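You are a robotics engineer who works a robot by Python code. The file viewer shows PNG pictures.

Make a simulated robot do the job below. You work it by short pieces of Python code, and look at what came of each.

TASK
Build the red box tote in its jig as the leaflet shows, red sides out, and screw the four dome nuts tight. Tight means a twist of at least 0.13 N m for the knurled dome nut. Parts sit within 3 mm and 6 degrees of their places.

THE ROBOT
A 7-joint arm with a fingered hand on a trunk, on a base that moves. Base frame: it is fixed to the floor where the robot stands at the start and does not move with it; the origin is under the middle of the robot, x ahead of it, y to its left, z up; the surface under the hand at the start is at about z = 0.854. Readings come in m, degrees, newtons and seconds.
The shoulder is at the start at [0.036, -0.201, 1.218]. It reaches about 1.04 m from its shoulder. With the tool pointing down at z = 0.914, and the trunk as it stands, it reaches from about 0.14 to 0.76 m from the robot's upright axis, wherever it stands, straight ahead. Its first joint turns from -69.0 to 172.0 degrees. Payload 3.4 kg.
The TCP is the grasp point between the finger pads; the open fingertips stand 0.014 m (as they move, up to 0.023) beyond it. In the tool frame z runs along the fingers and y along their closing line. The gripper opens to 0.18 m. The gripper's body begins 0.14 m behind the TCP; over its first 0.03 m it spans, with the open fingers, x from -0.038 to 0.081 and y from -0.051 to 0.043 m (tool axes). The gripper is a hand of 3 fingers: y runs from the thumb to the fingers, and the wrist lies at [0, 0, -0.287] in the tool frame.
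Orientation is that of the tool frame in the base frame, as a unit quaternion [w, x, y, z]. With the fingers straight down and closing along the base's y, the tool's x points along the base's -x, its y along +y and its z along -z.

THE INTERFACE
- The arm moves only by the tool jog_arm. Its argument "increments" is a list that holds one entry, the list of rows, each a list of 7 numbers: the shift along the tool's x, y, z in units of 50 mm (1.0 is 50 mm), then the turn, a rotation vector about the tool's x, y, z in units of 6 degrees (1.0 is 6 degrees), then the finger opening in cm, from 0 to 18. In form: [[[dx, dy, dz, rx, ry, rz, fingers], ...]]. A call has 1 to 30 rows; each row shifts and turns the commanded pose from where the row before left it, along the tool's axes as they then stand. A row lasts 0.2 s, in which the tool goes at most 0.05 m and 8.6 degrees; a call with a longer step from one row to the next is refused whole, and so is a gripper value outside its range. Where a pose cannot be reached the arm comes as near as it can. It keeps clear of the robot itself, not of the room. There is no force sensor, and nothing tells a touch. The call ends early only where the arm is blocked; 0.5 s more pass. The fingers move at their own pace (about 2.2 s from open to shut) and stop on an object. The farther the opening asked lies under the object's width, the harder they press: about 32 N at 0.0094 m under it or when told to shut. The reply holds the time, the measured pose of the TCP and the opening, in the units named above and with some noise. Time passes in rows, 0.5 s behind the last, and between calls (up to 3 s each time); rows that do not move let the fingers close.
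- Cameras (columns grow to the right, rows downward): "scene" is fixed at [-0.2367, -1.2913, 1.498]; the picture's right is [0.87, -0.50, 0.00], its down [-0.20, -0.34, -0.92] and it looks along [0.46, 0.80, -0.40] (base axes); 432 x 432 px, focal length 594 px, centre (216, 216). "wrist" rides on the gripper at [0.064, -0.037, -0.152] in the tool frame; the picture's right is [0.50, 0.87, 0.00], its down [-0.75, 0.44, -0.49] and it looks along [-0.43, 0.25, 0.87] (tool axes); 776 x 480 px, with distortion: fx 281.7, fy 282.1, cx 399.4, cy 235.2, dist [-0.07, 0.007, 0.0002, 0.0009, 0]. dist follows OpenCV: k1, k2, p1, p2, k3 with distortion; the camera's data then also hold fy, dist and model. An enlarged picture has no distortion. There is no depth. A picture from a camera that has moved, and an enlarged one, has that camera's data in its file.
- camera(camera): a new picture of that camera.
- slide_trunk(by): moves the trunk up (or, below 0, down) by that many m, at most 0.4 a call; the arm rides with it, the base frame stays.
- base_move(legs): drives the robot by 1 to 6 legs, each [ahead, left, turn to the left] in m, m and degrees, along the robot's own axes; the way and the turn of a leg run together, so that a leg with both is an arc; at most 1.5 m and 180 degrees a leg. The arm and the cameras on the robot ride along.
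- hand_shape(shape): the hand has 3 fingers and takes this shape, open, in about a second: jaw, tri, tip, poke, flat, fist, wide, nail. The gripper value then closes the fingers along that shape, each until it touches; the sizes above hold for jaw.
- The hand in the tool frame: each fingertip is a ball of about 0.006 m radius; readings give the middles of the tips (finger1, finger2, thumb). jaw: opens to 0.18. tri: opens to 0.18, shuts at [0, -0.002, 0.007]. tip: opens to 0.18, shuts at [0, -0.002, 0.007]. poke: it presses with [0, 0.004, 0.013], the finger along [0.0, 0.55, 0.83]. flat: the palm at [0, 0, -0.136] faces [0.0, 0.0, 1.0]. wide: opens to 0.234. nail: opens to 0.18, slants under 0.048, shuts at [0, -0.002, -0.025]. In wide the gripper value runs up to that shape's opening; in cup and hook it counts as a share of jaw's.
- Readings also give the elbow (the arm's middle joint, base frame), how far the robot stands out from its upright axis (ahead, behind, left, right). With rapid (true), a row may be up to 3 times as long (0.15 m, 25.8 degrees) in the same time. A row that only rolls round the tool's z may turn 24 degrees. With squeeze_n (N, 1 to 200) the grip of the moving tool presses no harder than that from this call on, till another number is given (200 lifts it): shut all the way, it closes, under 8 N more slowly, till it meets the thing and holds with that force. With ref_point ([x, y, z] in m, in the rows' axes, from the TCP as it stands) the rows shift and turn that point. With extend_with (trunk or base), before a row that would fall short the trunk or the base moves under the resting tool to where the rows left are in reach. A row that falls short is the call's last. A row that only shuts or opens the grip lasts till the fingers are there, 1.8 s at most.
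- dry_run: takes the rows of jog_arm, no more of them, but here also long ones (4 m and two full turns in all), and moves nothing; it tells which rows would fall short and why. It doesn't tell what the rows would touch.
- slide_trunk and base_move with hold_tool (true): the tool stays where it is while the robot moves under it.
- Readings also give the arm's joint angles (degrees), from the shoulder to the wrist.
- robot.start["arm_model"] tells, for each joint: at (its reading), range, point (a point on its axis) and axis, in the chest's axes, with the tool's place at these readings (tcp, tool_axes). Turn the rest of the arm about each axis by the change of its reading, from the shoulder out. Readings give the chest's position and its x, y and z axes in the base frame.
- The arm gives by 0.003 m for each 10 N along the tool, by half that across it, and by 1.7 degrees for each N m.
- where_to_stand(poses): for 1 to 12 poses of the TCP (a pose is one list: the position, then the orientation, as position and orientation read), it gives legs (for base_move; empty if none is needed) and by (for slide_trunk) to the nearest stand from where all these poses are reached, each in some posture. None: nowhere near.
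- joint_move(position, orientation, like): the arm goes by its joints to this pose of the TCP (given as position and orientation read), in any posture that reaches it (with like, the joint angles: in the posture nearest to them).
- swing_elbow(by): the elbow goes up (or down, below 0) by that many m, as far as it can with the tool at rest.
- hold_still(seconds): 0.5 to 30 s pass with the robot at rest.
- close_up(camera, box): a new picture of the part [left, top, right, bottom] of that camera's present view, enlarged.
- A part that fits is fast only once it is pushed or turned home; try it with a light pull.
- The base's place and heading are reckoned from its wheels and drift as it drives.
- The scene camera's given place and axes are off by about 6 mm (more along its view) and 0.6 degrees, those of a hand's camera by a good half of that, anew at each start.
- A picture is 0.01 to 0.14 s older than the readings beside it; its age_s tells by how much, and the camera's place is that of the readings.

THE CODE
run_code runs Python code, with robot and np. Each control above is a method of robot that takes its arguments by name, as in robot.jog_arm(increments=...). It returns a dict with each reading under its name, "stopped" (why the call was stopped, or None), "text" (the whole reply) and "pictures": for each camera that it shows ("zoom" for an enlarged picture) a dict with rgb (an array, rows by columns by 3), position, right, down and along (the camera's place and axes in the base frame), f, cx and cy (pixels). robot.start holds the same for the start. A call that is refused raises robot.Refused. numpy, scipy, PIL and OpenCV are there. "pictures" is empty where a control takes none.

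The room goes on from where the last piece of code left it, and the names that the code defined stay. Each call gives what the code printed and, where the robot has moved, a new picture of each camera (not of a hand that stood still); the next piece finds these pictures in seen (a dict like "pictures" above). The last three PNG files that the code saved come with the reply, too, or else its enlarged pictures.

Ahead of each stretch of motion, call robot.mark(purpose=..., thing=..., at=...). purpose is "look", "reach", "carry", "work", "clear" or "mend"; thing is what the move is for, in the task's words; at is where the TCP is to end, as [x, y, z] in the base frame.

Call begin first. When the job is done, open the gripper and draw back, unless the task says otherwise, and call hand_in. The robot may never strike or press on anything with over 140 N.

Request:
begin()

```text
The code runs in /workdir/runs/start0.
clock: 0.0
position: [0.3554, -0.3331, 1.1132]
orientation: [-0.001, 0.001, 1.0, 0.0]
finger_gap: 0.1801
shape: jaw
fingertips: [[0.083, 0.0481, 0.0072], [-0.0832, 0.0483, 0.0072], [0.0002, -0.0961, 0.0068]]
joint angles: [3.3, 117.9, 12.2, 118.0, -60.0, 87.2, 120.3]
elbow: [0.0644, -0.5367, 1.4058]
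trunk travel left (down, up): [-0.325, 0.217]
robot x, y, heading: [0.0017, -0.0006, -0.0]
stands out: [0.449, 0.256, 0.237, 0.631]
chest position: [0.0172, -0.0066, 1.2194]
chest axes: [[0.9985, 0.0003, -0.0539], [0.0, 1.0, 0.0054], [0.0539, -0.0054, 0.9985]]
at 0 s; pictures: scene, wrist
```

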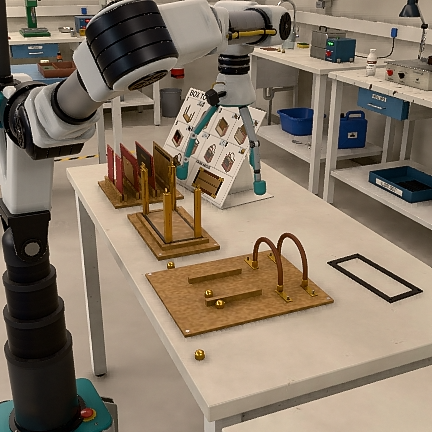

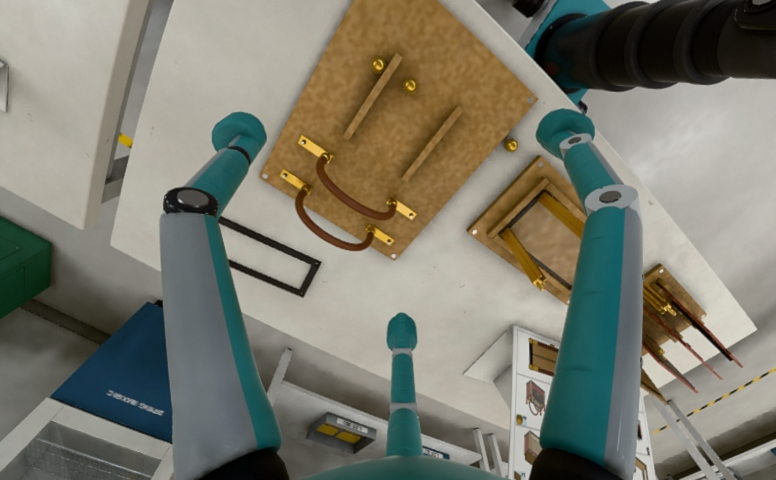

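```python
print(robot.start.keys())
print(robot.start['arm_model'])
from PIL import Image
def cu(cam, box, name):
    r = robot.close_up(camera=cam, box=box)
    p = r['pictures']['zoom']
    Image.fromarray(p['rgb']).save(name)
    print(name, p['rgb'].shape, {k:v for k,v in p.items() if k!='rgb'})
    return p
z1=cu('scene',[165,80,275,215],'a1.png')
z2=cu('scene',[90,130,230,270],'a2.png')
z3=cu('scene',[140,215,340,375],'a3.png')
print({k:v for k,v in robot.start['pictures']['wrist'].items() if k!='rgb'})
print({k:v for k,v in robot.start['pictures']['scene'].items() if k!='rgb'})
```

```text
dict_keys(['stopped', 'text', 'clock', 'position', 'orientation', 'finger_gap', 'shape', 'fingertips', 'joint angles', 'elbow', 'trunk travel left (down, up)', 'robot x, y, heading', 'stands out', 'chest position', 'chest axes', 'pictures', 'arm_model'])
{'at': [3.31, 117.88, 12.17, 118.0, -60.0, 87.21, 120.26], 'range': [[-66.0, 170.0], [-23.0, 147.0], [-147.0, 147.0], [2.0, 144.0], [-164.0, 164.0], [-115.0, 115.0], [-172.0, 172.0]], 'point': [[0.0178, -0.1194, 0.0012], [0.0178, -0.1944, 0.0016], [0.0146, -0.2961, 0.056], [0.038, -0.5303, 0.1908], [0.1501, -0.4968, 0.2072], [0.3257, -0.3182, 0.2033], [0.3287, -0.3188, 0.1484]], 'axis': [[-0.0003, -1.0, 0.0054], [-0.9982, 0.0, -0.0595], [-0.0281, -0.8814, 0.4716], [-0.2617, 0.4618, 0.8475], [0.865, 0.5018, -0.0063], [-0.5017, 0.8643, -0.0359], [0.0546, -0.0098, -0.9985]], 'slides': [False, False, False, False, False, False, False], 'tcp': [0.3414, -0.321, -0.0835], 'tool_axes': [[-0.9985, 0.0012, -0.0546], [0.0017, 1.0, -0.0097], [0.0546, -0.0098, -0.9985]]}
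a1.png (432, 432, 3) {'position': array([-0.2367, -1.2913,  1.498 ]), 'right': array([ 0.8664, -0.4994,  0.    ]), 'down': array([-0.198 , -0.3434, -0.9181]), 'along': array([ 0.4585,  0.7954, -0.3964]), 'f': 1899.1, 'cx': 203.2, 'cy': 435.2, 'age_s': 0.018}
a2.png (432, 432, 3) {'position': array([-0.2367, -1.2913,  1.498 ]), 'right': array([ 0.8664, -0.4994,  0.    ]), 'down': array([-0.198 , -0.3434, -0.9181]), 'along': array([ 0.4585,  0.7954, -0.3964]), 'f': 1831.2, 'cx': 388.8, 'cy': 265.4, 'age_s': 0.018}
a3.png (432, 432, 3) {'position': array([-0.2367, -1.2913,  1.498 ]), 'right': array([ 0.8664, -0.4994,  0.    ]), 'down': array([-0.198 , -0.3434, -0.9181]), 'along': array([ 0.4585,  0.7954, -0.3964]), 'f': 1281.9, 'cx': 164.2, 'cy': 45.4, 'age_s': 0.018}
{'position': array([ 0.2919, -0.3701,  1.2643]), 'right': array([-0.499 ,  0.8666,  0.0015]), 'down': array([0.7543, 0.4335, 0.4932]), 'along': array([ 0.4268,  0.2472, -0.8699]), 'f': 281.7, 'cx': 399.4, 'cy': 235.2, 'fy': 282.1, 'dist': array([-0.07  ,  0.007 ,  0.0002,  0.0009,  0.    ]), 'model': 'radial', 'age_s': 0.014}
{'position': array([-0.2367, -1.2913,  1.498 ]), 'right': array([ 0.8664, -0.4994,  0.    ]), 'down': array([-0.198 , -0.3434, -0.9181]), 'along': array([ 0.4585,  0.7954, -0.3964]), 'f': 593.5, 'cx': 216.0, 'cy': 216.0, 'age_s': 0.018}
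at 0 s; pictures: a1.png, a2.png, a3.png
```

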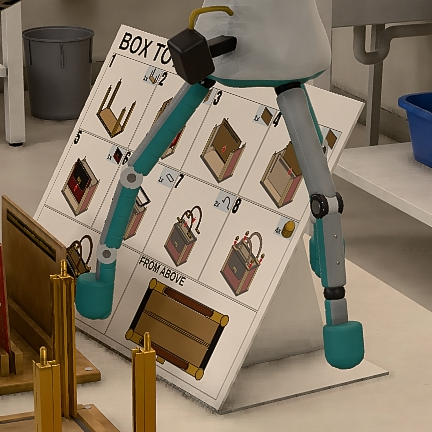

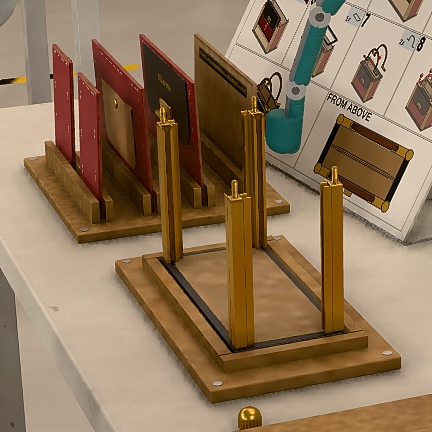

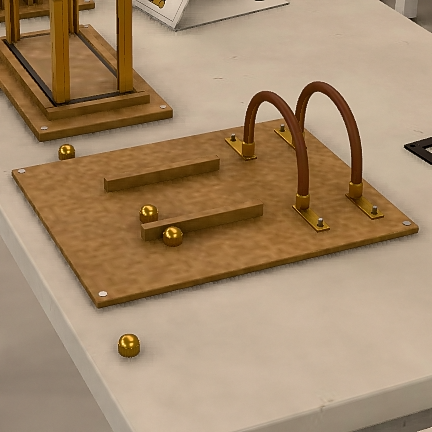

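```python
def cu(cam, box, name, scale=2):
    r = robot.close_up(camera=cam, box=box)
    p = r['pictures']['zoom']
    im=Image.fromarray(p['rgb'])
    if scale!=1: im=im.resize((im.width*scale,im.height*scale),Image.LANCZOS)
    im.save(name)
    print(name, p['rgb'].shape, {k:v for k,v in p.items() if k in('f','cx','cy')})
    return p
z1=cu('scene',[170,85,230,145],'a1.png')
z2=cu('scene',[200,100,265,165],'a2.png')
z3=cu('scene',[165,135,240,210],'a3.png')
```

```text
a1.png (432, 432, 3) {'f': 4272.9, 'cx': 331.2, 'cy': 943.2}
a2.png (432, 432, 3) {'f': 3944.2, 'cx': 106.3, 'cy': 771.0}
a3.png (432, 432, 3) {'f': 3418.3, 'cx': 293.8, 'cy': 466.6}
at 0 s; pictures: a1.png, a2.png, a3.png
```

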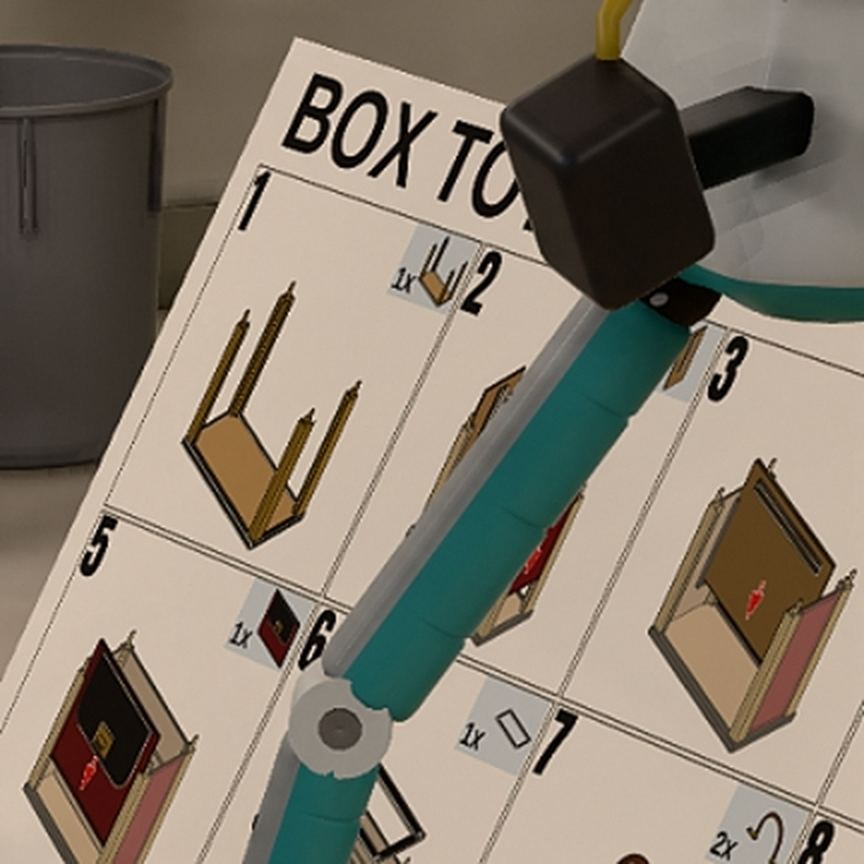

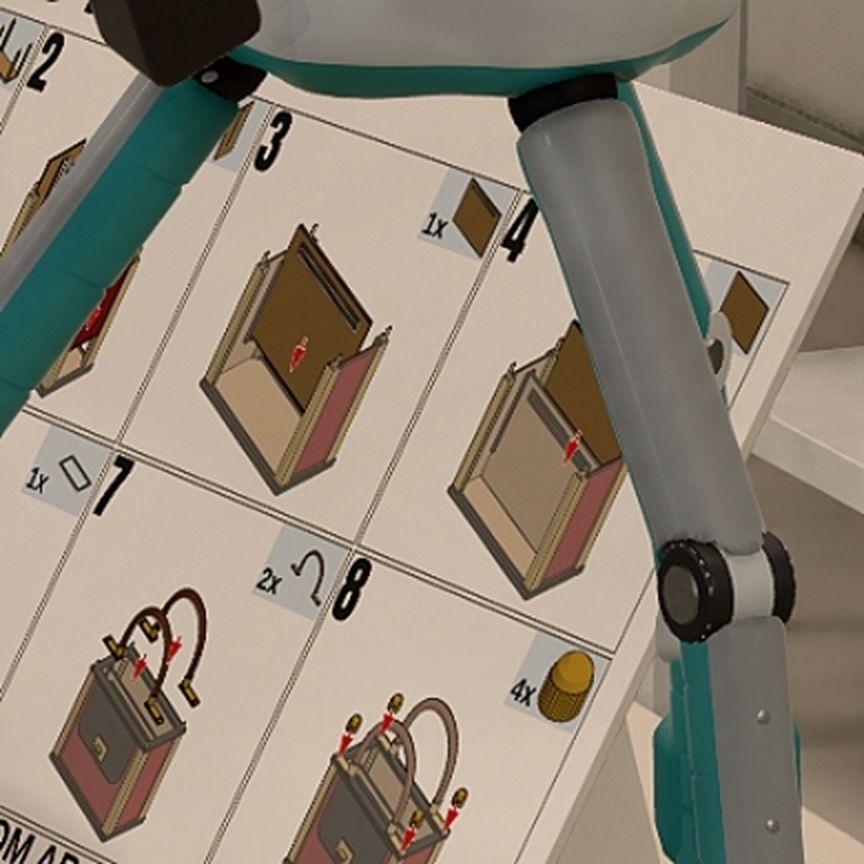

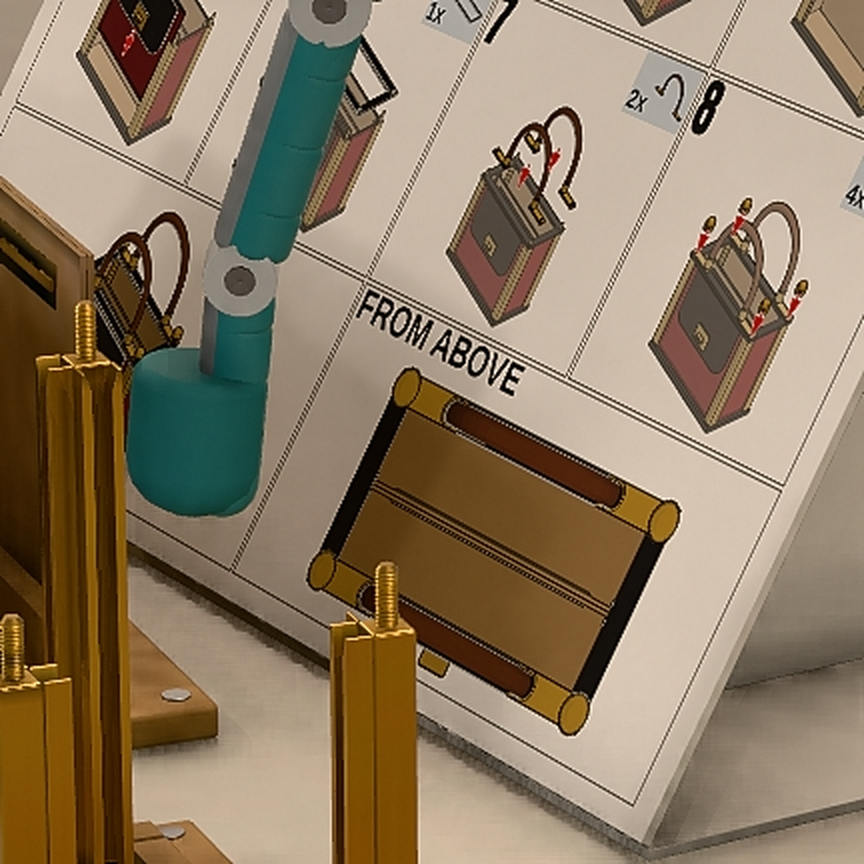

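```python
z1=cu('scene',[95,135,170,210],'a1.png')
z2=cu('scene',[135,155,210,230],'a2.png')
z3=cu('scene',[135,195,210,270],'a3.png')
```

```text
a1.png (432, 432, 3) {'f': 3418.3, 'cx': 697.0, 'cy': 466.6}
a2.png (432, 432, 3) {'f': 3418.3, 'cx': 466.6, 'cy': 351.4}
a3.png (432, 432, 3) {'f': 3418.3, 'cx': 466.6, 'cy': 121.0}
at 0 s; pictures: a1.png, a2.png, a3.png
```

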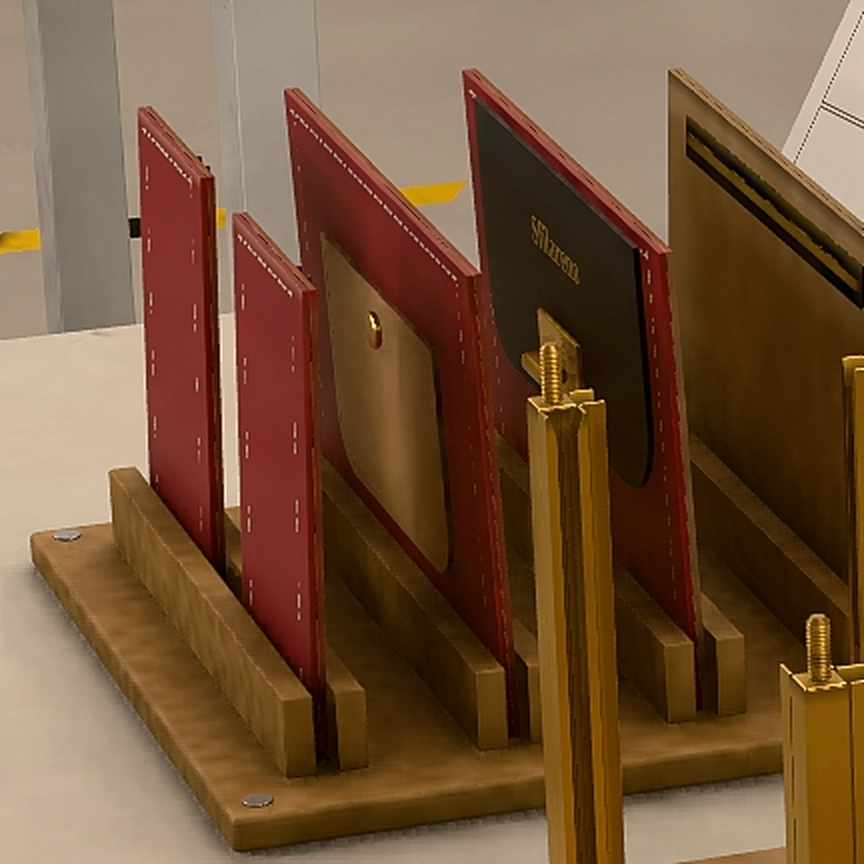

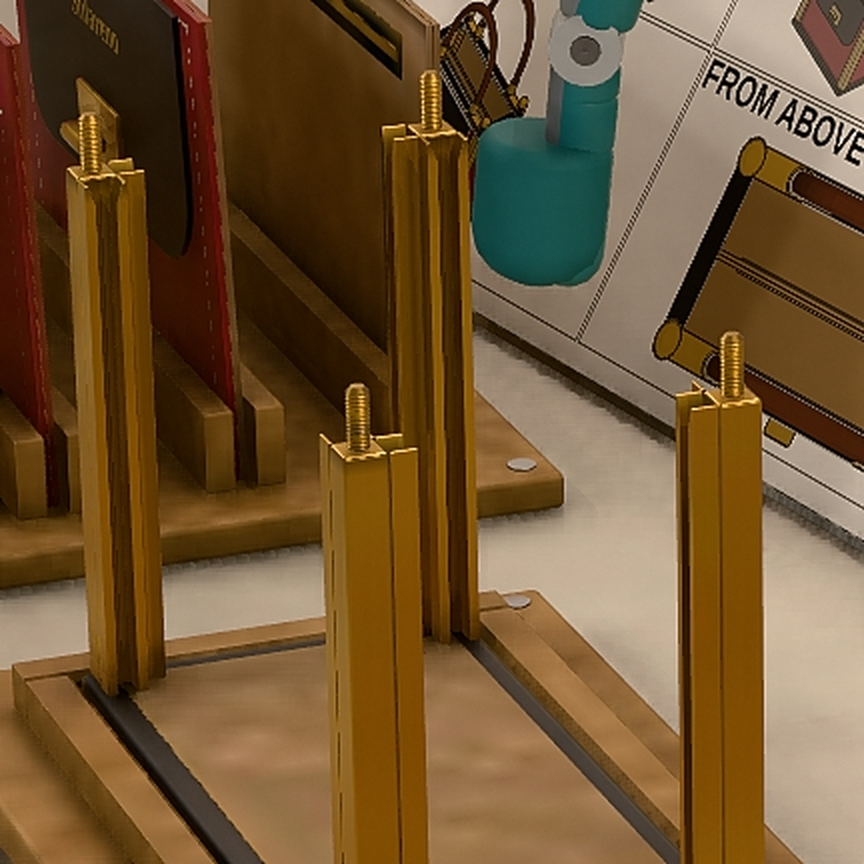

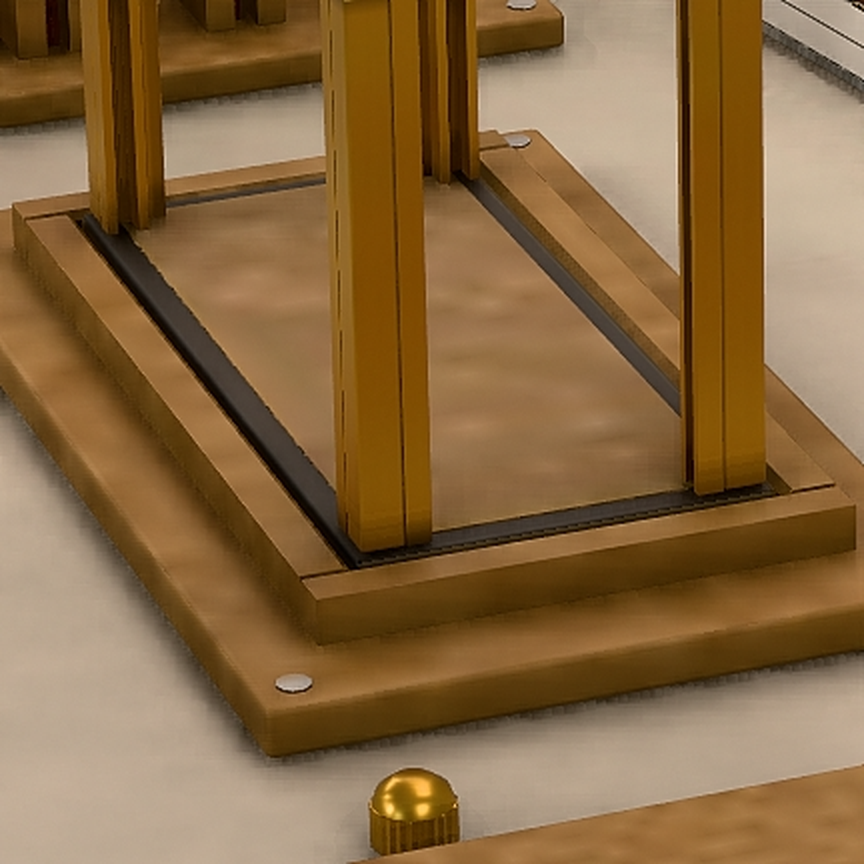

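```python
z1=cu('wrist',[455,140,635,320],'a1.png',1)
z2=cu('wrist',[620,240,770,410],'a2.png',1)
z3=cu('wrist',[490,310,660,480],'a3.png',1)
```

```text
a1.png (481, 776, 3) {'f': 711.7, 'cx': 2.2, 'cy': 254.7}
a2.png (481, 776, 3) {'f': 685.4, 'cx': -401.0, 'cy': -12.3}
a3.png (481, 776, 3) {'f': 679.9, 'cx': -75.9, 'cy': -182.5}
at 0 s; pictures: a1.png, a2.png, a3.png
```

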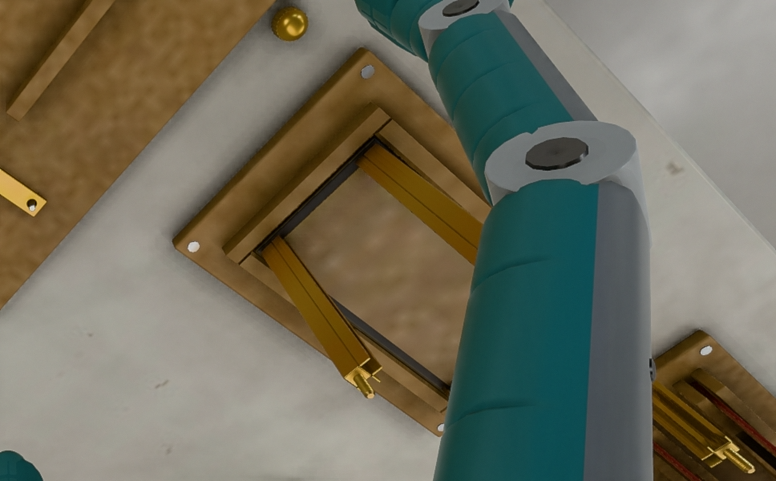

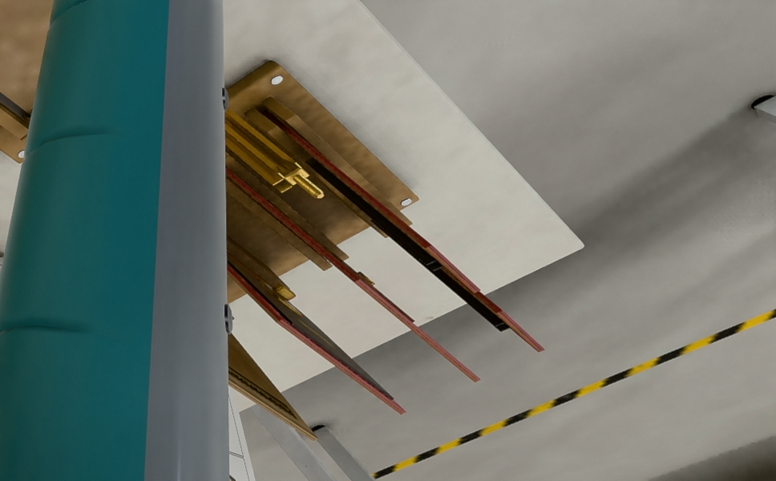

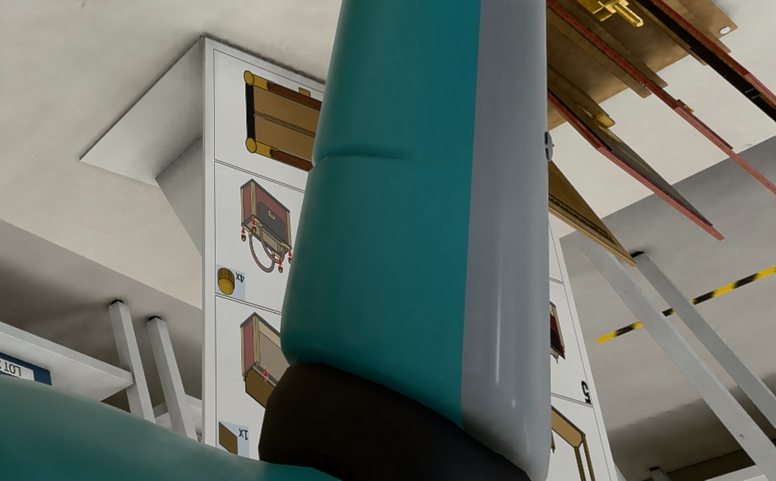

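```python
z1=cu('wrist',[250,120,430,270],'a1.png',1)
z2=cu('wrist',[205,205,335,305],'a2.png',1)
z3=cu('scene',[240,225,325,310],'a3.png',2)
```

```text
a1.png (481, 776, 3) {'f': 876.9, 'cx': 580.5, 'cy': 370.4}
a2.png (481, 776, 3) {'f': 1304.9, 'cx': 1006.9, 'cy': 144.8}
a3.png (432, 432, 3) {'f': 3016.1, 'cx': -122.0, 'cy': -45.7}
at 0 s; pictures: a1.png, a2.png, a3.png
```

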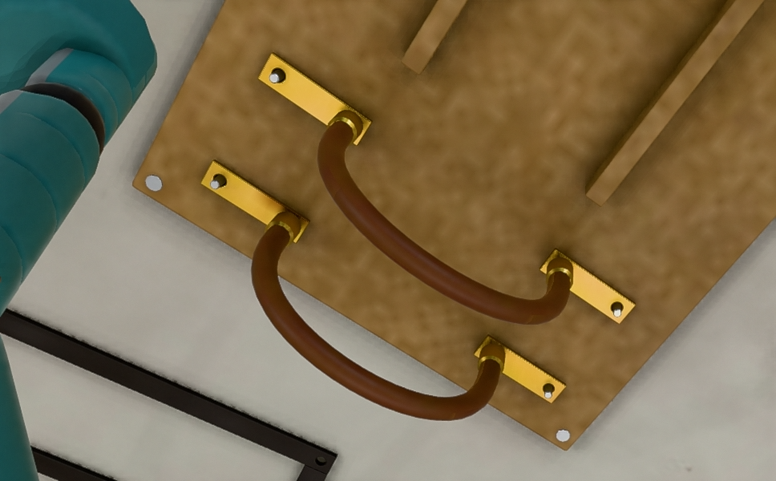

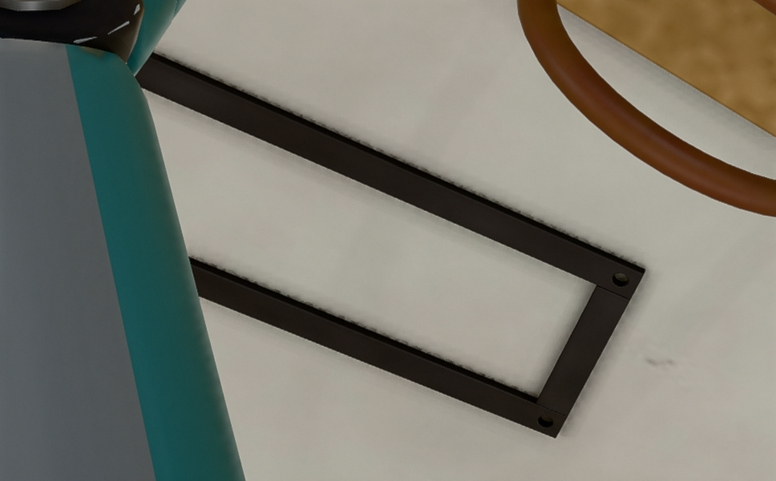

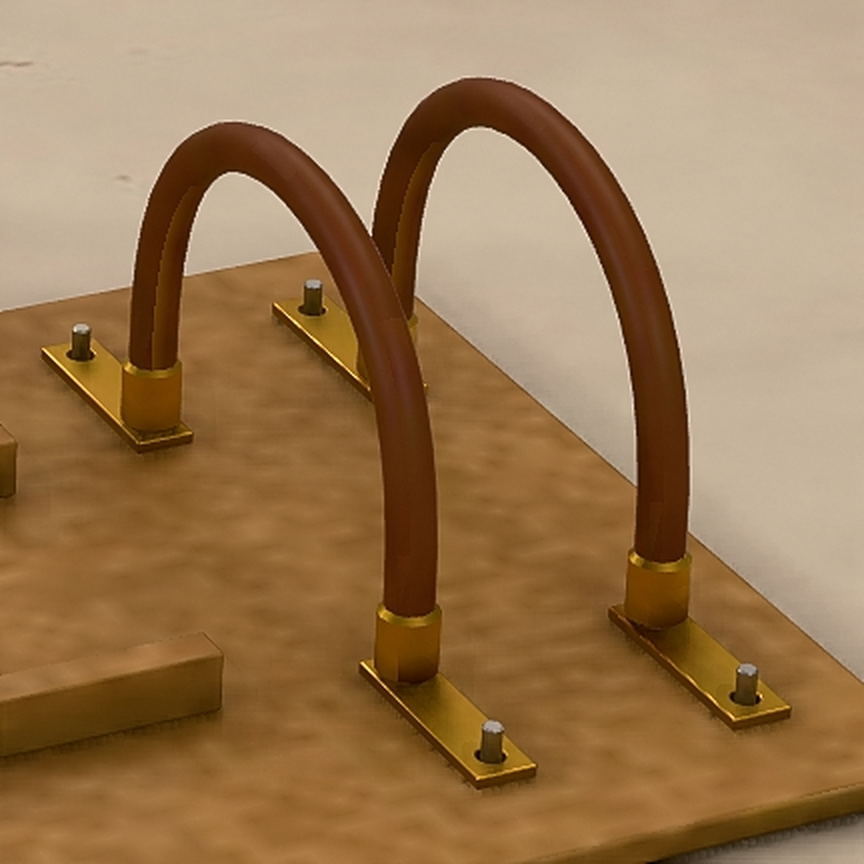

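```python
z1=cu('scene',[322,228,428,334],'a1.png',2)
z2=cu('scene',[180,260,260,340],'a2.png',2)
z3=cu('wrist',[335,35,475,190],'a3.png',1)
```

```text
a1.png (432, 432, 3) {'f': 2418.6, 'cx': -432.0, 'cy': -48.9}
a2.png (432, 432, 3) {'f': 3204.7, 'cx': 194.4, 'cy': -237.6}
a3.png (481, 776, 3) {'f': 830.2, 'cx': 371.1, 'cy': 614.3}
at 0 s; pictures: a1.png, a2.png, a3.png
```

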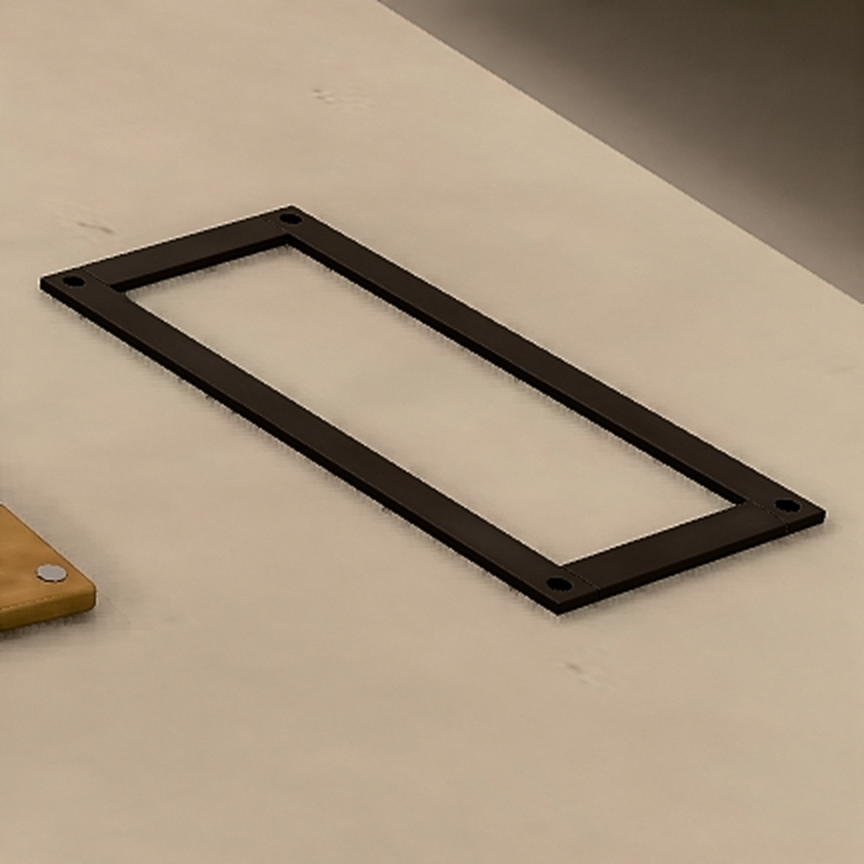

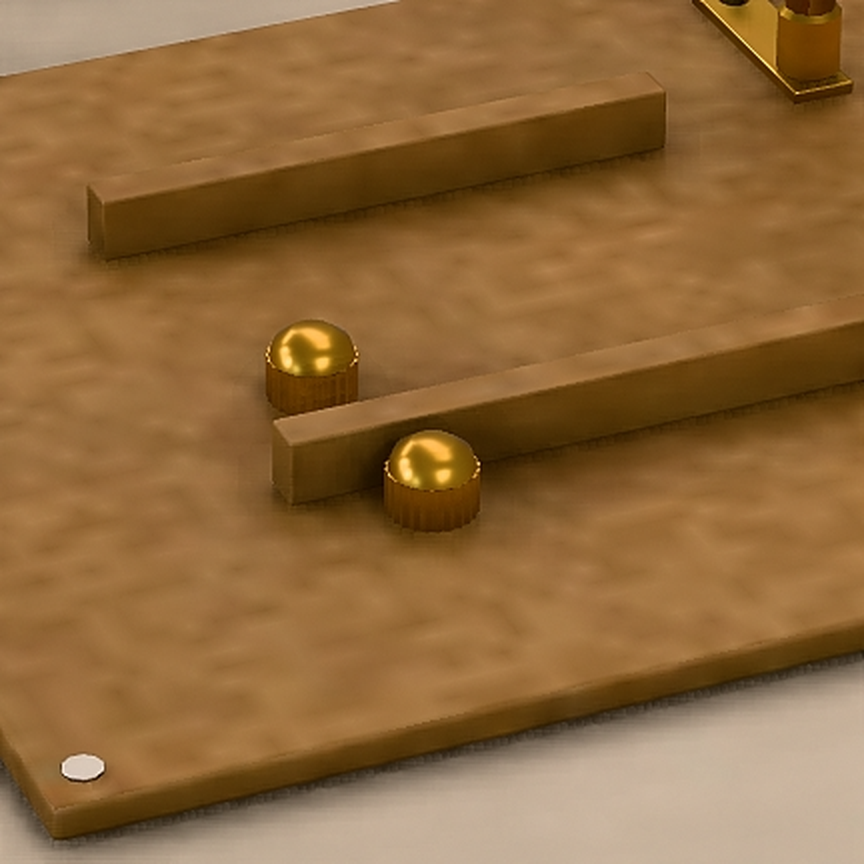

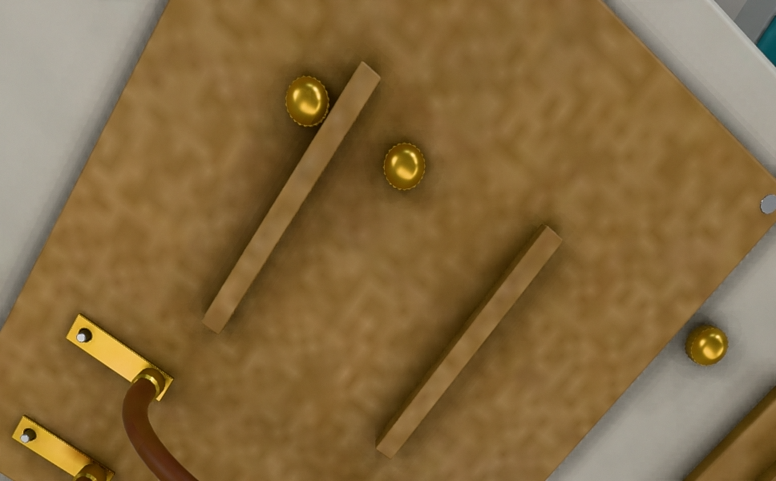

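```python
import cv2, pickle
from scipy.spatial.transform import Rotation as Rot
from scipy.optimize import least_squares
np.set_printoptions(precision=4, suppress=True, linewidth=160)
def camR(p):
    M=np.array([p['right'],p['down'],p['along']]).T
    U,_,Vt=np.linalg.svd(M); return U@Vt
def ray0(p,u,v):
    if 'dist' in p and p.get('dist') is not None:
        K=np.array([[p['f'],0,p['cx']],[0,p.get('fy',p['f']),p['cy']],[0,0,1]])
        x=cv2.undistortPointsIter(np.array([[[u,v]]],float),K,np.array(p['dist']),None,None,(3,50,1e-9))[0,0]
    else: x=[(u-p['cx'])/p['f'],(v-p['cy'])/p['f']]
    d=camR(p)@np.array([x[0],x[1],1.0]); return np.array(p['position']),d/np.linalg.norm(d)
def tri(rays):
    A=np.zeros((3,3));b=np.zeros(3)
    for o,d in rays:
        M=np.eye(3)-np.outer(d,d);A+=M;b+=M@o
    X=np.linalg.solve(A,b)
    return X,[float(np.linalg.norm(np.cross(X-o,d))) for o,d in rays]
def onz(r,z):
    o,d=r;return o+d*(z-o[2])/d[2]
S0=robot.start['pictures']['scene'];W0=robot.start['pictures']['wrist']
pts={'trayFL':((150,274),(531,99)),'trayBL':((268,251),(394,256)),'trayBR':((329,300),(265,176)),'nutA':((171,265),(511,145)),'nutB':((209,293),(410,86)),'nutC':((220,303),(378,65)),'jigBR':((213,245),(474,231)),'frBL':((357,254),(305,297)),'frFL':((327,263),(322,262))}
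for k,(a,b) in pts.items():
    print(k,*tri([ray0(S0,*a),ray0(W0,*b)]))
for k,a in {'nutD':(200,356),'jigFR':(159,260),'jigFL':(127,217),'jigBL':(182,207),'rackFR':(115,209),'rackFL':(98,185),'rackBR':(184,198),'frFR':(390,303),'frBR':(423,292),'leafR':(221,209),'tabFR':(208,406),'tabFL':(66,169)}.items():
    print(k,onz(ray0(S0,*a),0.856))
print(robot.start['text'])
```

```text
trayFL [ 0.2207 -0.2028  0.8501] [0.0008974125973794909, 0.0008974125973793943]
trayBL [ 0.5266 -0.2374  0.8502] [0.009062668290738546, 0.009062668290738532]
trayBR [ 0.5057 -0.4831  0.8462] [0.0036630241090965317, 0.0036630241090966184]
nutA [ 0.2825 -0.185   0.8481] [0.0016733710230015136, 0.0016733710230013128]
nutB [ 0.2902 -0.3524  0.8576] [0.002246066517079188, 0.002246066517079289]
nutC [ 0.2893 -0.3998  0.859 ] [0.00235270119595702, 0.0023527011959569664]
jigBR [ 0.4214 -0.1446  0.849 ] [0.00497032265976685, 0.004970322659766945]
frBL [ 0.7117 -0.3419  0.8402] [0.0039774508536546595, 0.0039774508536542935]
frFL [ 0.6156 -0.3441  0.8408] [0.003261910465333388, 0.003261910465333353]
nutD [ 0.1701 -0.529   0.856 ]
jigFR [ 0.2618 -0.1607  0.856 ]
jigFL [0.2929 0.1118 0.856 ]
jigBL [0.4546 0.1006 0.856 ]
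rackFR [0.2851 0.1814 0.856 ]
rackFL [0.3098 0.3902 0.856 ]
rackBR [0.4911 0.1593 0.856 ]
frFR [ 0.5897 -0.5675  0.856 ]
frBR [ 0.6818 -0.5703  0.856 ]
leafR [0.5428 0.0329 0.856 ]
tabFR [ 0.1199 -0.6475  0.856 ]
tabFL [0.2695 0.5906 0.856 ]
clock: 0.0
position: [0.3554, -0.3331, 1.1132]
orientation: [-0.001, 0.001, 1.0, 0.0]
finger_gap: 0.1801
shape: jaw
fingertips: [[0.083, 0.0481, 0.0072], [-0.0832, 0.0483, 0.0072], [0.0002, -0.0961, 0.0068]]
joint angles: [3.3, 117.9, 12.2, 118.0, -60.0, 87.2, 120.3]
elbow: [0.0644, -0.5367, 1.4058]
trunk travel left (down, up): [-0.325, 0.217]
robot x, y, heading: [0.0017, -0.0006, -0.0]
stands out: [0.449, 0.256, 0.237, 0.631]
chest position: [0.0172, -0.0066, 1.2194]
chest axes: [[0.9985, 0.0003, -0.0539], [0.0, 1.0, 0.0054], [0.0539, -0.0054, 0.9985]]
at 0 s; pictures: none, as the robot has not moved
```

```python
z1=cu('scene',[225,135,290,200],'a1.png',2)
z2=cu('wrist',[150,95,300,225],'a2.png',1)
z3=cu('wrist',[340,300,460,440],'a3.png',1)
```

```text
a1.png (432, 432, 3) {'f': 3944.2, 'cx': -59.8, 'cy': 538.3}
a2.png (481, 776, 3) {'f': 958.1, 'cx': 1018.6, 'cy': 515.9}
a3.png (481, 776, 3) {'f': 914.2, 'cx': 386.5, 'cy': -210.9}
at 0 s; pictures: a1.png, a2.png, a3.png
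```

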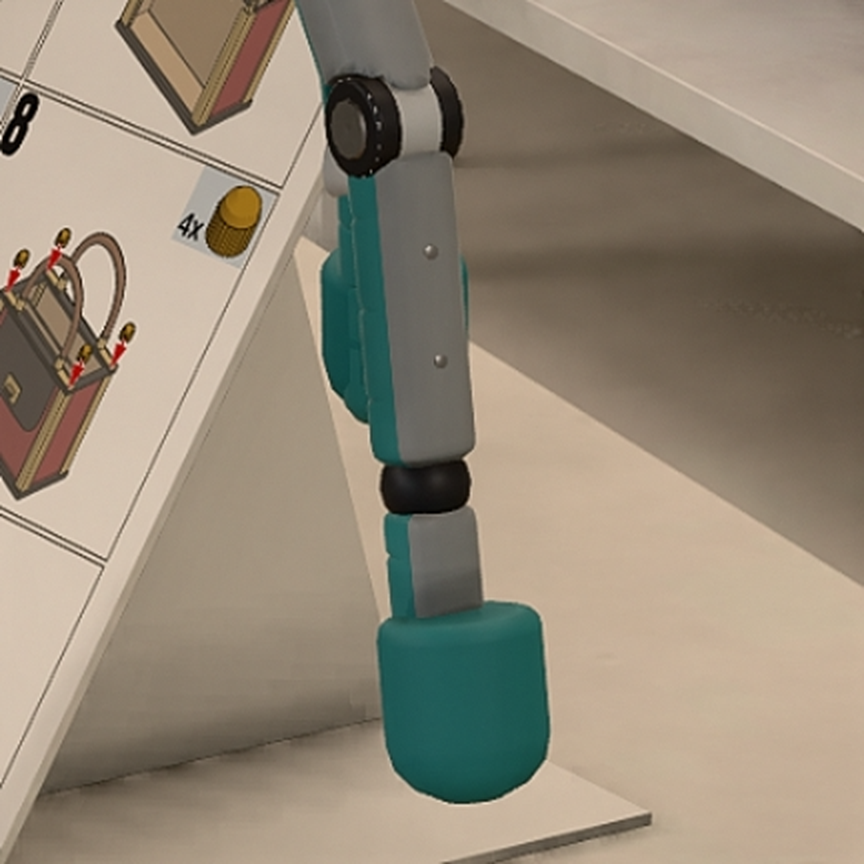

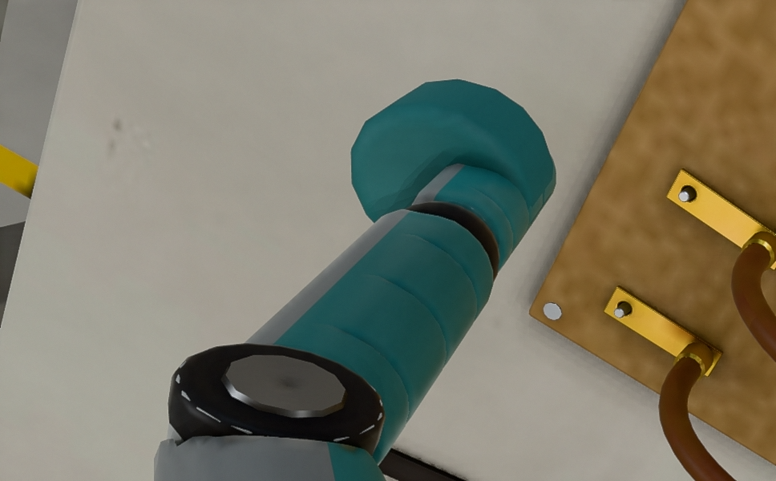

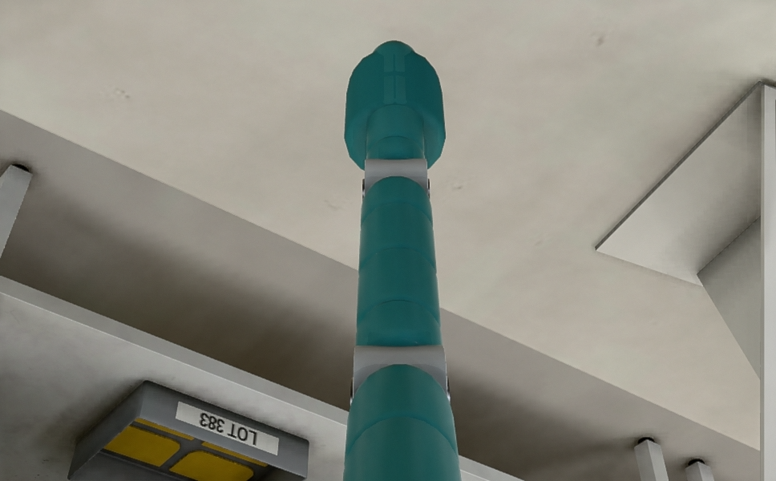

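```python
for i in range(4):
    r=robot.camera(camera='wrist'); p=r['pictures']['wrist']
    print({k:r.get(k) for k in ['clock','position','orientation','finger_gap','joint angles']},p['position'],p['right'],p['along'])
print(r['text'])
r=robot.close_up(camera='wrist',box=[500,70,560,130]);print(r['text'],{k:v for k,v in r['pictures']['zoom'].items() if k!='rgb'})
print([m for m in dir(robot) if not m.startswith('_')])
def Rdown(yaw):
    # tool z down; yaw = turn about the base z from the start orientation (deg)
    return Rot.from_euler('z',yaw,degrees=True).as_matrix()@np.diag([-1.,1,-1])
def quat(R):
    q=Rot.from_matrix(R).as_quat();return [float(q[3]),float(q[0]),float(q[1]),float(q[2])]
for P in [(0.33,0.24,0.98),(0.33,0.33,1.15),(0.47,0.28,1.15),(0.37,0.0,1.17),(0.66,-0.45,0.85),(0.17,-0.53,0.85)]:
    for yaw in (-96,84):
        r=robot.where_to_stand(poses=[list(P)+quat(Rdown(yaw))])
        print(P,yaw,r['text'][:150].replace('\n',' | '))
```

```text
{'clock': None, 'position': None, 'orientation': None, 'finger_gap': None, 'joint angles': None} [ 0.2919 -0.3701  1.2643] [-0.499   0.8666  0.0015] [ 0.4268  0.2472 -0.8699]
{'clock': None, 'position': None, 'orientation': None, 'finger_gap': None, 'joint angles': None} [ 0.2919 -0.3701  1.2643] [-0.499   0.8666  0.0015] [ 0.4268  0.2472 -0.8699]
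{'clock': None, 'position': None, 'orientation': None, 'finger_gap': None, 'joint angles': None} [ 0.2919 -0.3701  1.2643] [-0.499   0.8666  0.0015] [ 0.4268  0.2472 -0.8699]
{'clock': None, 'position': None, 'orientation': None, 'finger_gap': None, 'joint angles': None} [ 0.2919 -0.3701  1.2643] [-0.499   0.8666  0.0015] [ 0.4268  0.2472 -0.8699]
taken
7.28 times; it has an f, cx and cy of its own {'position': array([ 0.2919, -0.3701,  1.2643]), 'right': array([-0.499 ,  0.8666,  0.0015]), 'down': array([0.7543, 0.4335, 0.4932]), 'along': array([ 0.4268,  0.2472, -0.8699]), 'f': 2051.0, 'cx': -597.7, 'cy': 1260.3, 'age_s': 0.014}
['Refused', 'start']
(0.33, 0.24, 0.98) -96 legs: [] | by: 0.0
(0.33, 0.24, 0.98) 84 legs: [] | by: 0.0
(0.33, 0.33, 1.15) -96 legs: [[0.0, 0.075, 0.0]] | by: 0.0
(0.33, 0.33, 1.15) 84 legs: [[0.0, 0.075, 0.0]] | by: 0.0
(0.47, 0.28, 1.15) -96 legs: [[0.075, 0.075, 0.0]] | by: 0.0
(0.47, 0.28, 1.15) 84 legs: [[0.075, 0.075, 0.0]] | by: 0.0
(0.37, 0.0, 1.17) -96 legs: [] | by: 0.0
(0.37, 0.0, 1.17) 84 legs: [] | by: 0.0
(0.66, -0.45, 0.85) -96 legs: [[0.075, -0.075, 0.0]] | by: 0.0
(0.66, -0.45, 0.85) 84 legs: [[0.075, -0.075, 0.0]] | by: 0.0
(0.17, -0.53, 0.85) -96 legs: [] | by: 0.0
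(0.17, -0.53, 0.85) 84 legs: [] | by: 0.0
at 0 s; pictures: scene, wrist, 027_zoom.png
```

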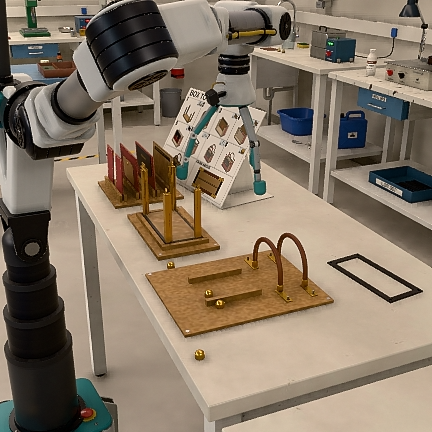

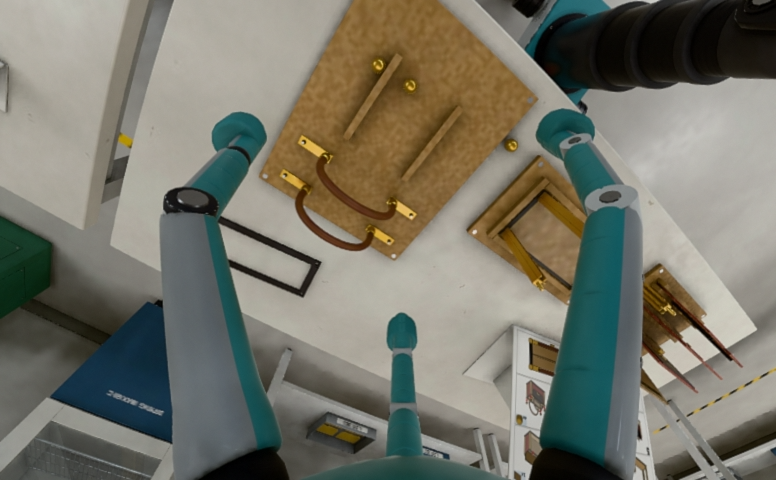

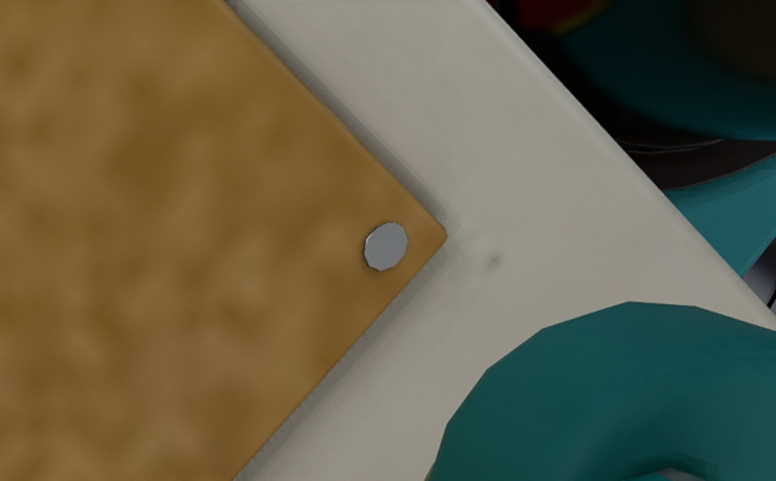

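```python
AM=robot.start['arm_model']
Q0=np.array(AM['at']);AX=np.array(AM['axis']);AX=AX/np.linalg.norm(AX,axis=1)[:,None];PT=np.array(AM['point']);RNG=np.array(AM['range'])
def orth(M):
    U,_,Vt=np.linalg.svd(np.array(M,float));return U@Vt
def fk(q,chest_p,chest_R):
    R=np.eye(3);t=np.zeros(3);el=None
    for i in range(7):
        Ri=Rot.from_rotvec(AX[i]*np.radians(q[i]-Q0[i])).as_matrix()
        ti=PT[i]-Ri@PT[i]
        t=R@ti+t;R=R@Ri
        if i==3: el=R@PT[3]+t
    p=R@np.array(AM['tcp'])+t;Rt=R@orth(np.array(AM['tool_axes']).T)
    return chest_R@p+chest_p,chest_R@Rt,chest_R@el+chest_p
CP0=np.array(robot.start['chest position']);CR0=orth(np.array(robot.start['chest axes']).T)
print(fk(Q0,CP0,CR0))
def ik(P,R,q0,cp,cr,w=0.0005):
    def f(q):
        p,Rr,_=fk(q,cp,cr)
        return np.r_[(p-P)*1000,np.degrees(Rot.from_matrix(R.T@Rr).as_rotvec())*3,(q-q0)*w]
    s=least_squares(f,np.clip(q0,RNG[:,0]+1e-3,RNG[:,1]-1e-3),bounds=(RNG[:,0],RNG[:,1]))
    return s.x,np.linalg.norm(s.fun[:6])
def q2R(q): return Rot.from_quat([q[1],q[2],q[3],q[0]]).as_matrix()
def row(P0,R0,P1,R1,g):
    d=R0.T@(np.array(P1)-P0)/0.05; rv=np.degrees(Rot.from_matrix(R0.T@R1).as_rotvec())/6
    return [float(x) for x in d]+[float(x) for x in rv]+[float(g)]
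Pc=np.array(robot.start['position']);Rc=q2R(robot.start['orientation'])
for P,yaw in [((0.33,0.33,1.1),-96),((0.33,0.33,1.1),84),((0.47,0.28,1.15),-96),((0.47,0.28,1.15),84),((0.62,-0.45,0.86),-90),((0.66,-0.45,0.86),90)]:
    r=robot.dry_run(increments=[[row(Pc,Rc,P,Rdown(yaw),5)]]);print(P,yaw,r['text'])
    for dz in (0,0.1,0.2):
        print('   ',dz,*ik(np.array(P),Rdown(yaw),Q0,CP0+[0,0,dz],CR0))
```

```text
(array([ 0.3536, -0.327 ,  1.1159]), array([[-1.    ,  0.0012,  0.0007],
       [ 0.0012,  1.    , -0.0044],
       [-0.0007, -0.0044, -1.    ]]), array([ 0.0654, -0.5379,  1.405 ]))
(0.33, 0.33, 1.1) -96 would fall short: row 1 (row 1: joint 2, 7 at its end (1 is at the shoulder); short by 0.441 m and 64.0 degrees; another posture of the arm reaches the last pose; with extend_with the robot looks for a place from which the rows are in reach)
fingertips at the last pose, as now bent (base frame): [[0.385, 0.409, 1.093], [0.368, 0.244, 1.093], [0.234, 0.341, 1.093]]
    0 [-66.     147.      84.724  141.8257  87.4511 -35.6013 123.3237] 196.7305860053533
    0.1 [-66.     147.      70.8621 143.5764  74.4851 -29.2609 126.8273] 209.14409284503796
    0.2 [-66.     147.      57.9309 143.5235  62.1308 -23.52   130.096 ] 235.22886798799067
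(0.33, 0.33, 1.1) 84 would fall short: row 1 (row 1: joint 2 at its end (1 is at the shoulder); short by 0.36 m and 46.0 degrees; another posture of the arm reaches the last pose; with extend_with the robot looks for a place from which the rows are in reach)
fingertips at the last pose, as now bent (base frame): [[0.273, 0.254, 1.093], [0.29, 0.419, 1.093], [0.425, 0.321, 1.093]]
    0 [-66.     147.      79.697  121.7288 -65.737   34.4495  87.1709] 204.71908440629088
    0.1 [-66.     147.      68.9958 123.8373 -69.7608  27.4072  84.949 ] 217.7462200805193
    0.2 [-66.     147.      58.5322 124.7525 -72.154   20.6999  81.0069] 244.04214249454222
(0.47, 0.28, 1.15) -96 would fall short: row 1 (row 1: joint 2, 7 at its end (1 is at the shoulder); short by 0.398 m and 61.0 degrees; another posture of the arm reaches the last pose; with extend_with the robot looks for a place from which the rows are in reach)
fingertips at the last pose, as now bent (base frame): [[0.525, 0.359, 1.143], [0.508, 0.194, 1.143], [0.374, 0.291, 1.143]]
    0 [-66.     147.      89.2013 128.4852  95.7184 -45.4024 107.2259] 169.31891819615035
    0.1 [-66.     147.      76.6149 131.6253  85.8804 -37.4499 110.6237] 173.0037756019144
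    0.2 [-66.     147.      63.6403 133.2515  73.9944 -29.1844 115.2061] 190.08297784957784
(0.47, 0.28, 1.15) 84 would fall short: row 1 (row 1: joint 2 at its end (1 is at the shoulder); short by 0.325 m and 44.0 degrees; another posture of the arm reaches the last pose; with extend_with the robot looks for a place from which the rows are in reach)
fingertips at the last pose, as now bent (base frame): [[0.413, 0.204, 1.143], [0.43, 0.369, 1.143], [0.565, 0.271, 1.143]]
    0 [-66.     147.      83.1675 108.3418 -65.3216  44.1298  77.3492] 176.48647624596228
    0.1 [-66.     147.      72.6627 111.3951 -67.8951  35.9237  75.9167] 180.90789715693725
    0.2 [-66.     147.      61.9805 113.4871 -69.4743  27.216   72.994 ] 198.68690402241344
(0.62, -0.45, 0.86) -90 every row is in reach
fingertips at the last pose, as now bent (base frame): [[0.668, -0.365, 0.854], [0.668, -0.531, 0.854], [0.524, -0.448, 0.853]]
    0 [-58.9183 139.3198  11.7898  65.1083 -36.0273  54.8131 170.583 ] 9.549994574948755e-06
    0.1 [  46.44     40.825   -18.8308   58.1107 -137.3776   97.6092  172.    ] 2.2047014884249667e-05
    0.2 [  47.1751   39.4877  -31.4204   44.9165 -130.54     81.9655  170.3371] 2.405579634433899e-05
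(0.66, -0.45, 0.86) 90 every row is in reach
fingertips at the last pose, as now bent (base frame): [[0.612, -0.531, 0.853], [0.612, -0.365, 0.853], [0.756, -0.448, 0.854]]
    0 [-66.     142.4877  16.1073  53.2785 -32.7762  59.974  -12.5151] 5.291517212844613e-05
    0.1 [  61.0857   41.6563  -43.8757   42.6715 -122.6149   87.6744   -7.9191] 4.262434921805332e-05
    0.2 [  58.6944   34.0447  -42.3644   26.0661 -125.4614   75.843   -15.4019] 7.15029419307048e-05
at 0 s; pictures: scene, wrist
```

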